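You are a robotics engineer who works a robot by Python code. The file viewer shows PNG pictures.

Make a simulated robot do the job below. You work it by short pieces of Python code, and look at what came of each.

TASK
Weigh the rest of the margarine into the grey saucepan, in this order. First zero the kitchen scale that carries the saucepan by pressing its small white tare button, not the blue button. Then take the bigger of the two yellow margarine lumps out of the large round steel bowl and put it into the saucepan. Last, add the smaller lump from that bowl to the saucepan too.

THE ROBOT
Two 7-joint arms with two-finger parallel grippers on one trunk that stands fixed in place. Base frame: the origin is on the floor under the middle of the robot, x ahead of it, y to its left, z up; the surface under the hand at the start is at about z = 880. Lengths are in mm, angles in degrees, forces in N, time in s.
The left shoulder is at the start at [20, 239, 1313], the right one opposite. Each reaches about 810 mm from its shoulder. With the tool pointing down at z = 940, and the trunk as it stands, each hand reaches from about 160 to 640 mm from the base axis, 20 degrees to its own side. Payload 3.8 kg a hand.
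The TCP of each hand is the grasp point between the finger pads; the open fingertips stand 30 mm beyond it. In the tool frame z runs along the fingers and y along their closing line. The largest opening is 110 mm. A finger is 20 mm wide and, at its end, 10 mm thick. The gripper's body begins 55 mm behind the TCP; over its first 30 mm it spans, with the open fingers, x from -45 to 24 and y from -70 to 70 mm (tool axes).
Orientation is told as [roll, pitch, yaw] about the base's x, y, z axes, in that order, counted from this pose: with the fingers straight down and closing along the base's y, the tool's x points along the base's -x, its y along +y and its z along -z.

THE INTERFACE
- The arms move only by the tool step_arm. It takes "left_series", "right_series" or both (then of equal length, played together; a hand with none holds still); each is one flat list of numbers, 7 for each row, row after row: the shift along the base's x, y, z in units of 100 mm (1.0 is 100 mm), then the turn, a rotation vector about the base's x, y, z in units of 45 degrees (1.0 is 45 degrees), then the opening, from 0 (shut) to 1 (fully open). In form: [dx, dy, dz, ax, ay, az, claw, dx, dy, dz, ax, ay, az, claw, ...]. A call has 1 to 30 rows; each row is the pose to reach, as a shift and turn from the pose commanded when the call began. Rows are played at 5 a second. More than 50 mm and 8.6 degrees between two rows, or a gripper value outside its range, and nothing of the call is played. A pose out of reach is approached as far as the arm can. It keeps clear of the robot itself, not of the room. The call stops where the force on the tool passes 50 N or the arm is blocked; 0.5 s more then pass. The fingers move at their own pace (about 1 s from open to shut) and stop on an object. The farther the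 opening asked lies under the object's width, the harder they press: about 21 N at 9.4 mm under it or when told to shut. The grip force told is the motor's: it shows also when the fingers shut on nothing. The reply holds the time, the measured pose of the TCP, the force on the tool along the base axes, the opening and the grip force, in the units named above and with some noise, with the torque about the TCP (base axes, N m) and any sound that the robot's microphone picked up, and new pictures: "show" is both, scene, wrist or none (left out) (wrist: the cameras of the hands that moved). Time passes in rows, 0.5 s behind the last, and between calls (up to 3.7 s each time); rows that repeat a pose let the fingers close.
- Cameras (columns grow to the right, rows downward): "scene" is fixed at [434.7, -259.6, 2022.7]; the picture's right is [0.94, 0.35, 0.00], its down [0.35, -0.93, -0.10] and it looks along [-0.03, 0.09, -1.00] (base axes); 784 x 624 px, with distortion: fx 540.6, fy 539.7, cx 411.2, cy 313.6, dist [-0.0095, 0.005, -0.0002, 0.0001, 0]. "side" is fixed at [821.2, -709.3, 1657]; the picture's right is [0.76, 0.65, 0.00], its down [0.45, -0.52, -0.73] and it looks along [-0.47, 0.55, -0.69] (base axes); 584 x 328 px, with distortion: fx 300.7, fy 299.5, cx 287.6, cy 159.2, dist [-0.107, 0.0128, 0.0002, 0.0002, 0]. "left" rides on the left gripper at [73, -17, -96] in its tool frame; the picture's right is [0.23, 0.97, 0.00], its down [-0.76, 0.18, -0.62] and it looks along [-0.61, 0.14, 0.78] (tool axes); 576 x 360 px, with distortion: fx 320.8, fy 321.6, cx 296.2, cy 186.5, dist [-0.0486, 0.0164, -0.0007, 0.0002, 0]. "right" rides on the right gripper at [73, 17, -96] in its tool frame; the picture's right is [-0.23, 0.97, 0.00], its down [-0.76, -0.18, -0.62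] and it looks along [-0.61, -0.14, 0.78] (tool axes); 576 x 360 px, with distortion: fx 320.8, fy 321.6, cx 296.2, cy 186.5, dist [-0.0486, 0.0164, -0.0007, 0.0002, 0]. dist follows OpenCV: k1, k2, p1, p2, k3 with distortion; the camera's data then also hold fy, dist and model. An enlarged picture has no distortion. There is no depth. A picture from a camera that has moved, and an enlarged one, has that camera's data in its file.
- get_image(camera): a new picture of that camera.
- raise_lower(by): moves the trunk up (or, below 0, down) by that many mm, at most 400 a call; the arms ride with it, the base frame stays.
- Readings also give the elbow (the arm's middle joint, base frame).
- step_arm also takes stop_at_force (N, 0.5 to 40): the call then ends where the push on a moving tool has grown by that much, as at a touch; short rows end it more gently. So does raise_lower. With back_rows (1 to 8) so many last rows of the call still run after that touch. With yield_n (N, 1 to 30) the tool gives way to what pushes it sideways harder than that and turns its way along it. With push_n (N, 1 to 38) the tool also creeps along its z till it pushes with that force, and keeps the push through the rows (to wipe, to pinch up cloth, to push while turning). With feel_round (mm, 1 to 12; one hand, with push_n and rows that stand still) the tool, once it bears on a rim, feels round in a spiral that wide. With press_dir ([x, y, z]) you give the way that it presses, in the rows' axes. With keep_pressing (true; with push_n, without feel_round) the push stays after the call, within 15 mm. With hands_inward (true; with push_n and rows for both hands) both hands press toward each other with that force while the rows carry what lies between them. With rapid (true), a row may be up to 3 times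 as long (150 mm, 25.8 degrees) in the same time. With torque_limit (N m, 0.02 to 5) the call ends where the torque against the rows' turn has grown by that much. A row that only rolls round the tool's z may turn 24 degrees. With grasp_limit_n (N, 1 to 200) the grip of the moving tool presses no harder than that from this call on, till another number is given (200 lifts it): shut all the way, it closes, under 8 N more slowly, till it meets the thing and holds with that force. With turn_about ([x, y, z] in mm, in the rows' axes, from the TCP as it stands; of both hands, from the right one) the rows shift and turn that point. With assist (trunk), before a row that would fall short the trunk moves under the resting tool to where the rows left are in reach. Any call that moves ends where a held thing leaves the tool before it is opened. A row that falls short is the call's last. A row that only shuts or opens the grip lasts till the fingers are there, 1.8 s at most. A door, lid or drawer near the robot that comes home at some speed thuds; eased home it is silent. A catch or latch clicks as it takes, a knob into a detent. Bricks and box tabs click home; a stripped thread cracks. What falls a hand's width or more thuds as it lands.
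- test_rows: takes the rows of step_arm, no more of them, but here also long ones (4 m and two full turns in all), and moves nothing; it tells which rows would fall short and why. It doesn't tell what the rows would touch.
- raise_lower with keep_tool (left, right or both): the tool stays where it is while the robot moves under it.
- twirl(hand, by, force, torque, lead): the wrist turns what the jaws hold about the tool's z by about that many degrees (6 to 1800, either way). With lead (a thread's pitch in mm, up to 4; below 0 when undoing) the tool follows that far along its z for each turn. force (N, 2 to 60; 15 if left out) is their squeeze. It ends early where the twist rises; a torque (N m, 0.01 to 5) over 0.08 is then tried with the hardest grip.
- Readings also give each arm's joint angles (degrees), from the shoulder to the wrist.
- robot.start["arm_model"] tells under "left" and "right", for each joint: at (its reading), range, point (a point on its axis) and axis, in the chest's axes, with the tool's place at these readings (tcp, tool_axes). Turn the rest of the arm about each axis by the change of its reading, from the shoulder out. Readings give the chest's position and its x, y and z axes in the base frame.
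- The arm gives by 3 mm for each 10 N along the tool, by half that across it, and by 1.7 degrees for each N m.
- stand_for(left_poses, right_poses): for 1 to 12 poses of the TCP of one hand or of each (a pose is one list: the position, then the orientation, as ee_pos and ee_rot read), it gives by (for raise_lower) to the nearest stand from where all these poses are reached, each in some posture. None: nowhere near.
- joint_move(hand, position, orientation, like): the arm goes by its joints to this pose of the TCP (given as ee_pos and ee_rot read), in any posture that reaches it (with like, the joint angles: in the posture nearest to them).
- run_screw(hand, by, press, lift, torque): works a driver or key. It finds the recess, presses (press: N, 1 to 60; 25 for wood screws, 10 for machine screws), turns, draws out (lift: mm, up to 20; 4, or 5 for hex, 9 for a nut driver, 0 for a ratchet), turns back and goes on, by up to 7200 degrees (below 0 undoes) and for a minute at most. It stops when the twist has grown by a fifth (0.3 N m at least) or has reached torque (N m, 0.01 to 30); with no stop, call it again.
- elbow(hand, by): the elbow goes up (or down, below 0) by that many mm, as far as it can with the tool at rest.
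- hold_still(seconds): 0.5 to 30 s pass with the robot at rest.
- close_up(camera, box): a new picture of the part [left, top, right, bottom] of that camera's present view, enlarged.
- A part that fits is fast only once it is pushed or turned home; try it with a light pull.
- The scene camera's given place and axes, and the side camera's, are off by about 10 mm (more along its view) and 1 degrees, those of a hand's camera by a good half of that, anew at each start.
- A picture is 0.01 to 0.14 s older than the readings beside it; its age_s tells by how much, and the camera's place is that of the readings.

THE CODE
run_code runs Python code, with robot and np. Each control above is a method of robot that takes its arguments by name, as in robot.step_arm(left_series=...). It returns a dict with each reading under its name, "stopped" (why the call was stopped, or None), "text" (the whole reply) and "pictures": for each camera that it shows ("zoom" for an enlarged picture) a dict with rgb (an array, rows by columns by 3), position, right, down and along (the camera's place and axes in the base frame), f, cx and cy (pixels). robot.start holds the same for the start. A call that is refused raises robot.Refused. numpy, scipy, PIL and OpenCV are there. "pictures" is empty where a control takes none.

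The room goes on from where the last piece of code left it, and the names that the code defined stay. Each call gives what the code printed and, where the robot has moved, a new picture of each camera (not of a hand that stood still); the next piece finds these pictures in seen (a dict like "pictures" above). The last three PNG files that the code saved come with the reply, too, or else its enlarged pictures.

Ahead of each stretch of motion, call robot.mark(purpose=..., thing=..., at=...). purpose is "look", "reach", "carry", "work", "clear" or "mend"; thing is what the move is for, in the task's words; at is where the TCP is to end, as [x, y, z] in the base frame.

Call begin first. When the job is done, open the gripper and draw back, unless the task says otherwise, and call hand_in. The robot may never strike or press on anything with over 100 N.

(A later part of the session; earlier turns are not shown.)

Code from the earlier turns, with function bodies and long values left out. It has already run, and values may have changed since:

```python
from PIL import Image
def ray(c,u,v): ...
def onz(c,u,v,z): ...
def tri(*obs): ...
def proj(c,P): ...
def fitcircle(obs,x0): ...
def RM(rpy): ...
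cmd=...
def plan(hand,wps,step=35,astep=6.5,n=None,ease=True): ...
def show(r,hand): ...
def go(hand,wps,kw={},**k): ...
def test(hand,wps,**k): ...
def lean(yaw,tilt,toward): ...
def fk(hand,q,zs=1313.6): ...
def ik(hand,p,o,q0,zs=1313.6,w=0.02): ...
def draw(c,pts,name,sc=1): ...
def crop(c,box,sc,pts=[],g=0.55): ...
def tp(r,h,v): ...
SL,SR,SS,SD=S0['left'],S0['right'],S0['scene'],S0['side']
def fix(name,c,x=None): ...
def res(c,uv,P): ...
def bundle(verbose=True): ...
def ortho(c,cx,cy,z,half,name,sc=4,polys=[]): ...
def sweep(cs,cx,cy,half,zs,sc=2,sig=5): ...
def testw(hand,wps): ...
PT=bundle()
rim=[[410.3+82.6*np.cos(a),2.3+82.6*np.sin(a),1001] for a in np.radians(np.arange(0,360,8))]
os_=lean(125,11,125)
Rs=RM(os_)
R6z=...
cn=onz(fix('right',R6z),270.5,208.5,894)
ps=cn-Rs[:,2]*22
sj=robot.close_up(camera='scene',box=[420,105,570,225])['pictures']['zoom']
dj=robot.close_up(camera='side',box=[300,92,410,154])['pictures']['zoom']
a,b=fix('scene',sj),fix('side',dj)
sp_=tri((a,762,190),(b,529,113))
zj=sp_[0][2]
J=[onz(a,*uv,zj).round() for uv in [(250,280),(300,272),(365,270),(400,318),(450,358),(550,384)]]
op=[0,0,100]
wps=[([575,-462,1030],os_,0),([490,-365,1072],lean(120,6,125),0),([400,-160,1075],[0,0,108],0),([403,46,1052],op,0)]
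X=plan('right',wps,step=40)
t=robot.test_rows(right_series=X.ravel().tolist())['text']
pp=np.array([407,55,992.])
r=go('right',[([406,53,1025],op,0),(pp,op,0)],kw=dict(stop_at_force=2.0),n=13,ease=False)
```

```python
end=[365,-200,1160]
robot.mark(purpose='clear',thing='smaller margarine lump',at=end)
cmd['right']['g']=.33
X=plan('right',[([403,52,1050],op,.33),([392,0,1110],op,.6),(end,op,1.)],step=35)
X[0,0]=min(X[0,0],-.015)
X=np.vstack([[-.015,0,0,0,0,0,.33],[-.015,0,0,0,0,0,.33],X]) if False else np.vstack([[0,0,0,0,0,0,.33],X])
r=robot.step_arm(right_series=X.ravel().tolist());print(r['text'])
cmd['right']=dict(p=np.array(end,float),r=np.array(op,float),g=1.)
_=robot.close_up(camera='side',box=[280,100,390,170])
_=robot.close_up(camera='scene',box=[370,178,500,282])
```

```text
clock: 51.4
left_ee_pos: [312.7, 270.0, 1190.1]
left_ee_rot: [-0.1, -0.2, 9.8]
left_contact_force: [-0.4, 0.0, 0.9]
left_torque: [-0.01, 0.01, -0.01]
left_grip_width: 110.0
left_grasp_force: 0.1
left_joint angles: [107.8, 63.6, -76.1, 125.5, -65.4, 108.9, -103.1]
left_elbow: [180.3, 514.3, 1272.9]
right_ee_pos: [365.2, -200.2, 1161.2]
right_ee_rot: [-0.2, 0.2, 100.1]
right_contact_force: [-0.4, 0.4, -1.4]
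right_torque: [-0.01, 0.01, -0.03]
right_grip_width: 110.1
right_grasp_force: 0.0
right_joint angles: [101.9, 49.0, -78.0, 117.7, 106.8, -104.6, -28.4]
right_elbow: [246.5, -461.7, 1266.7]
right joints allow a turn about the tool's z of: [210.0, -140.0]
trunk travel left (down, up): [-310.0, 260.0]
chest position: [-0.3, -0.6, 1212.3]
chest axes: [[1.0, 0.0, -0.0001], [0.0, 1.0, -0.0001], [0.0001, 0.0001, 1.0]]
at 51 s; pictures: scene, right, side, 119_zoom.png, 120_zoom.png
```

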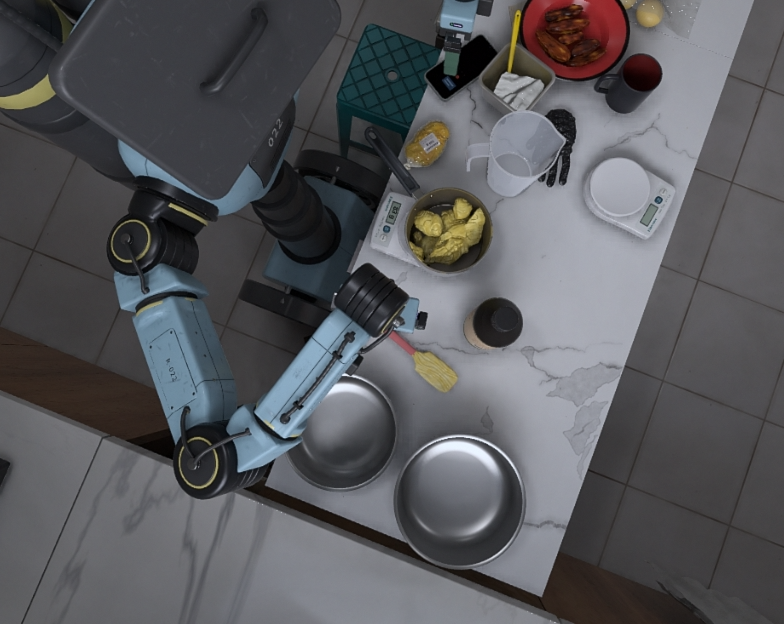

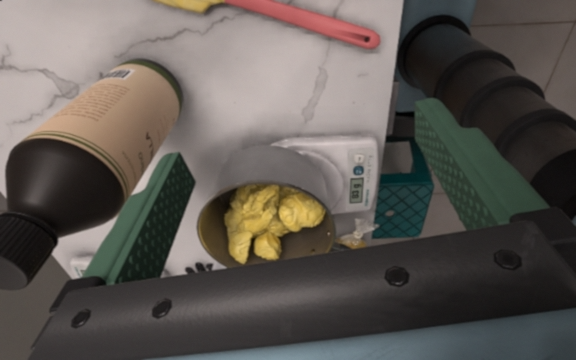

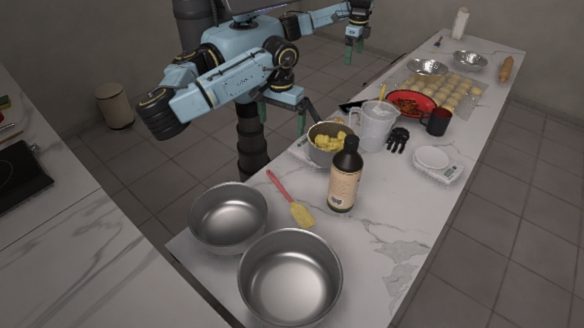

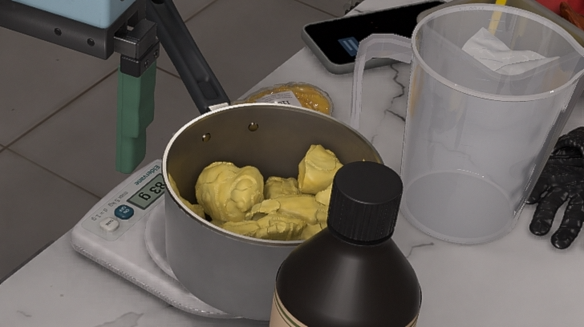

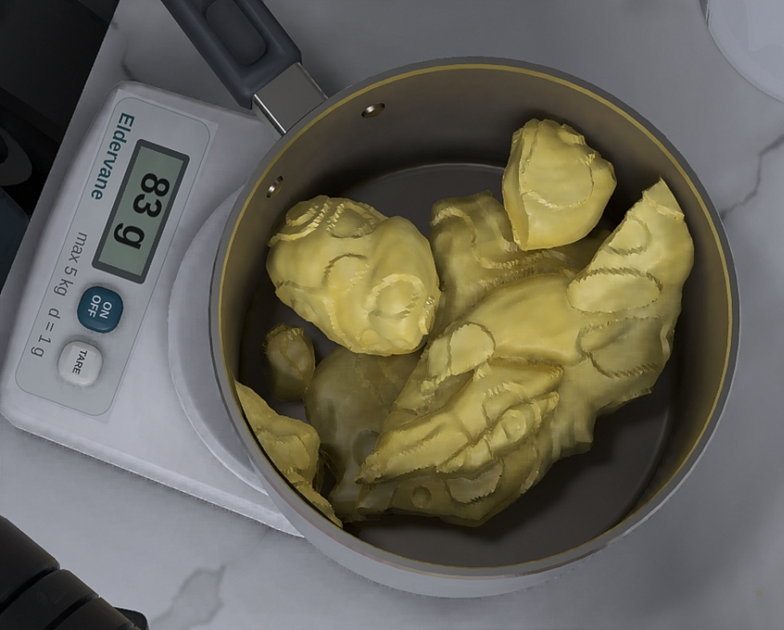

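```python
d=fix('side',robot.close_up(camera='side',box=[280,100,390,170])['pictures']['zoom'])
s=fix('scene',robot.close_up(camera='scene',box=[370,178,500,282])['pictures']['zoom'])
print('small',tri((s,557,185),(d,319,169)),'big',tri((s,354,275),(d,230,192)))
now=robot.get_image(camera='scene')['pictures']['scene']['rgb']
Image.fromarray(np.hstack([SS['rgb'][:,250:],now[:,250:]])).save('a.png')
```

```text
small (array([419.3,  58.8, 971.5]), [0.2, 0.2]) big (array([368.3,  13.2, 950.1]), [0.5, 0.5])
at 51 s; pictures: a.png
```

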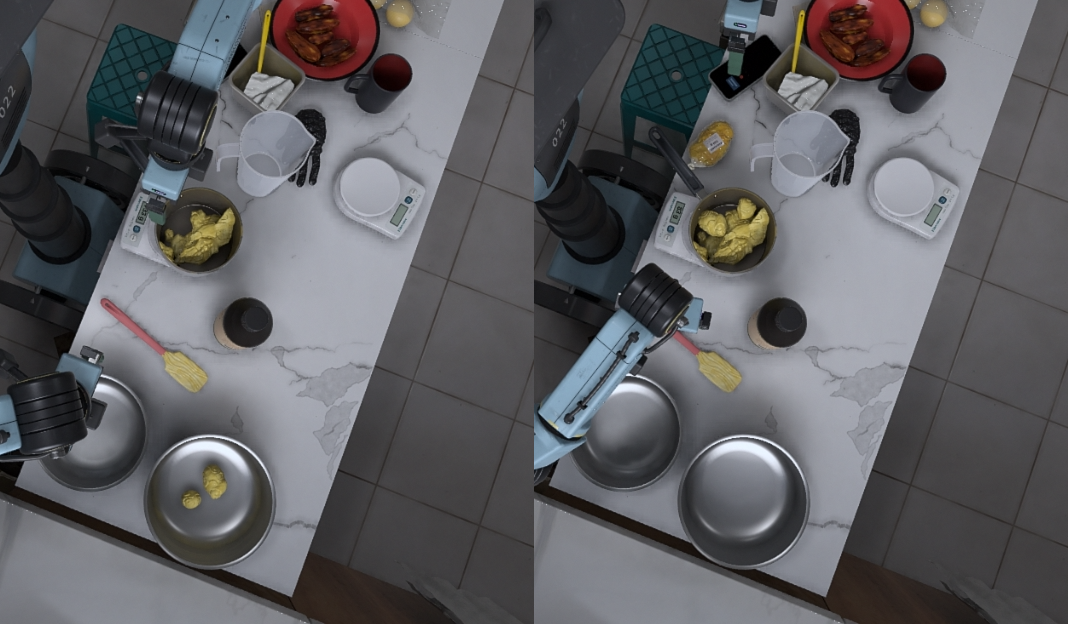

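Request:
hand_in()

```text
Handed in.
```

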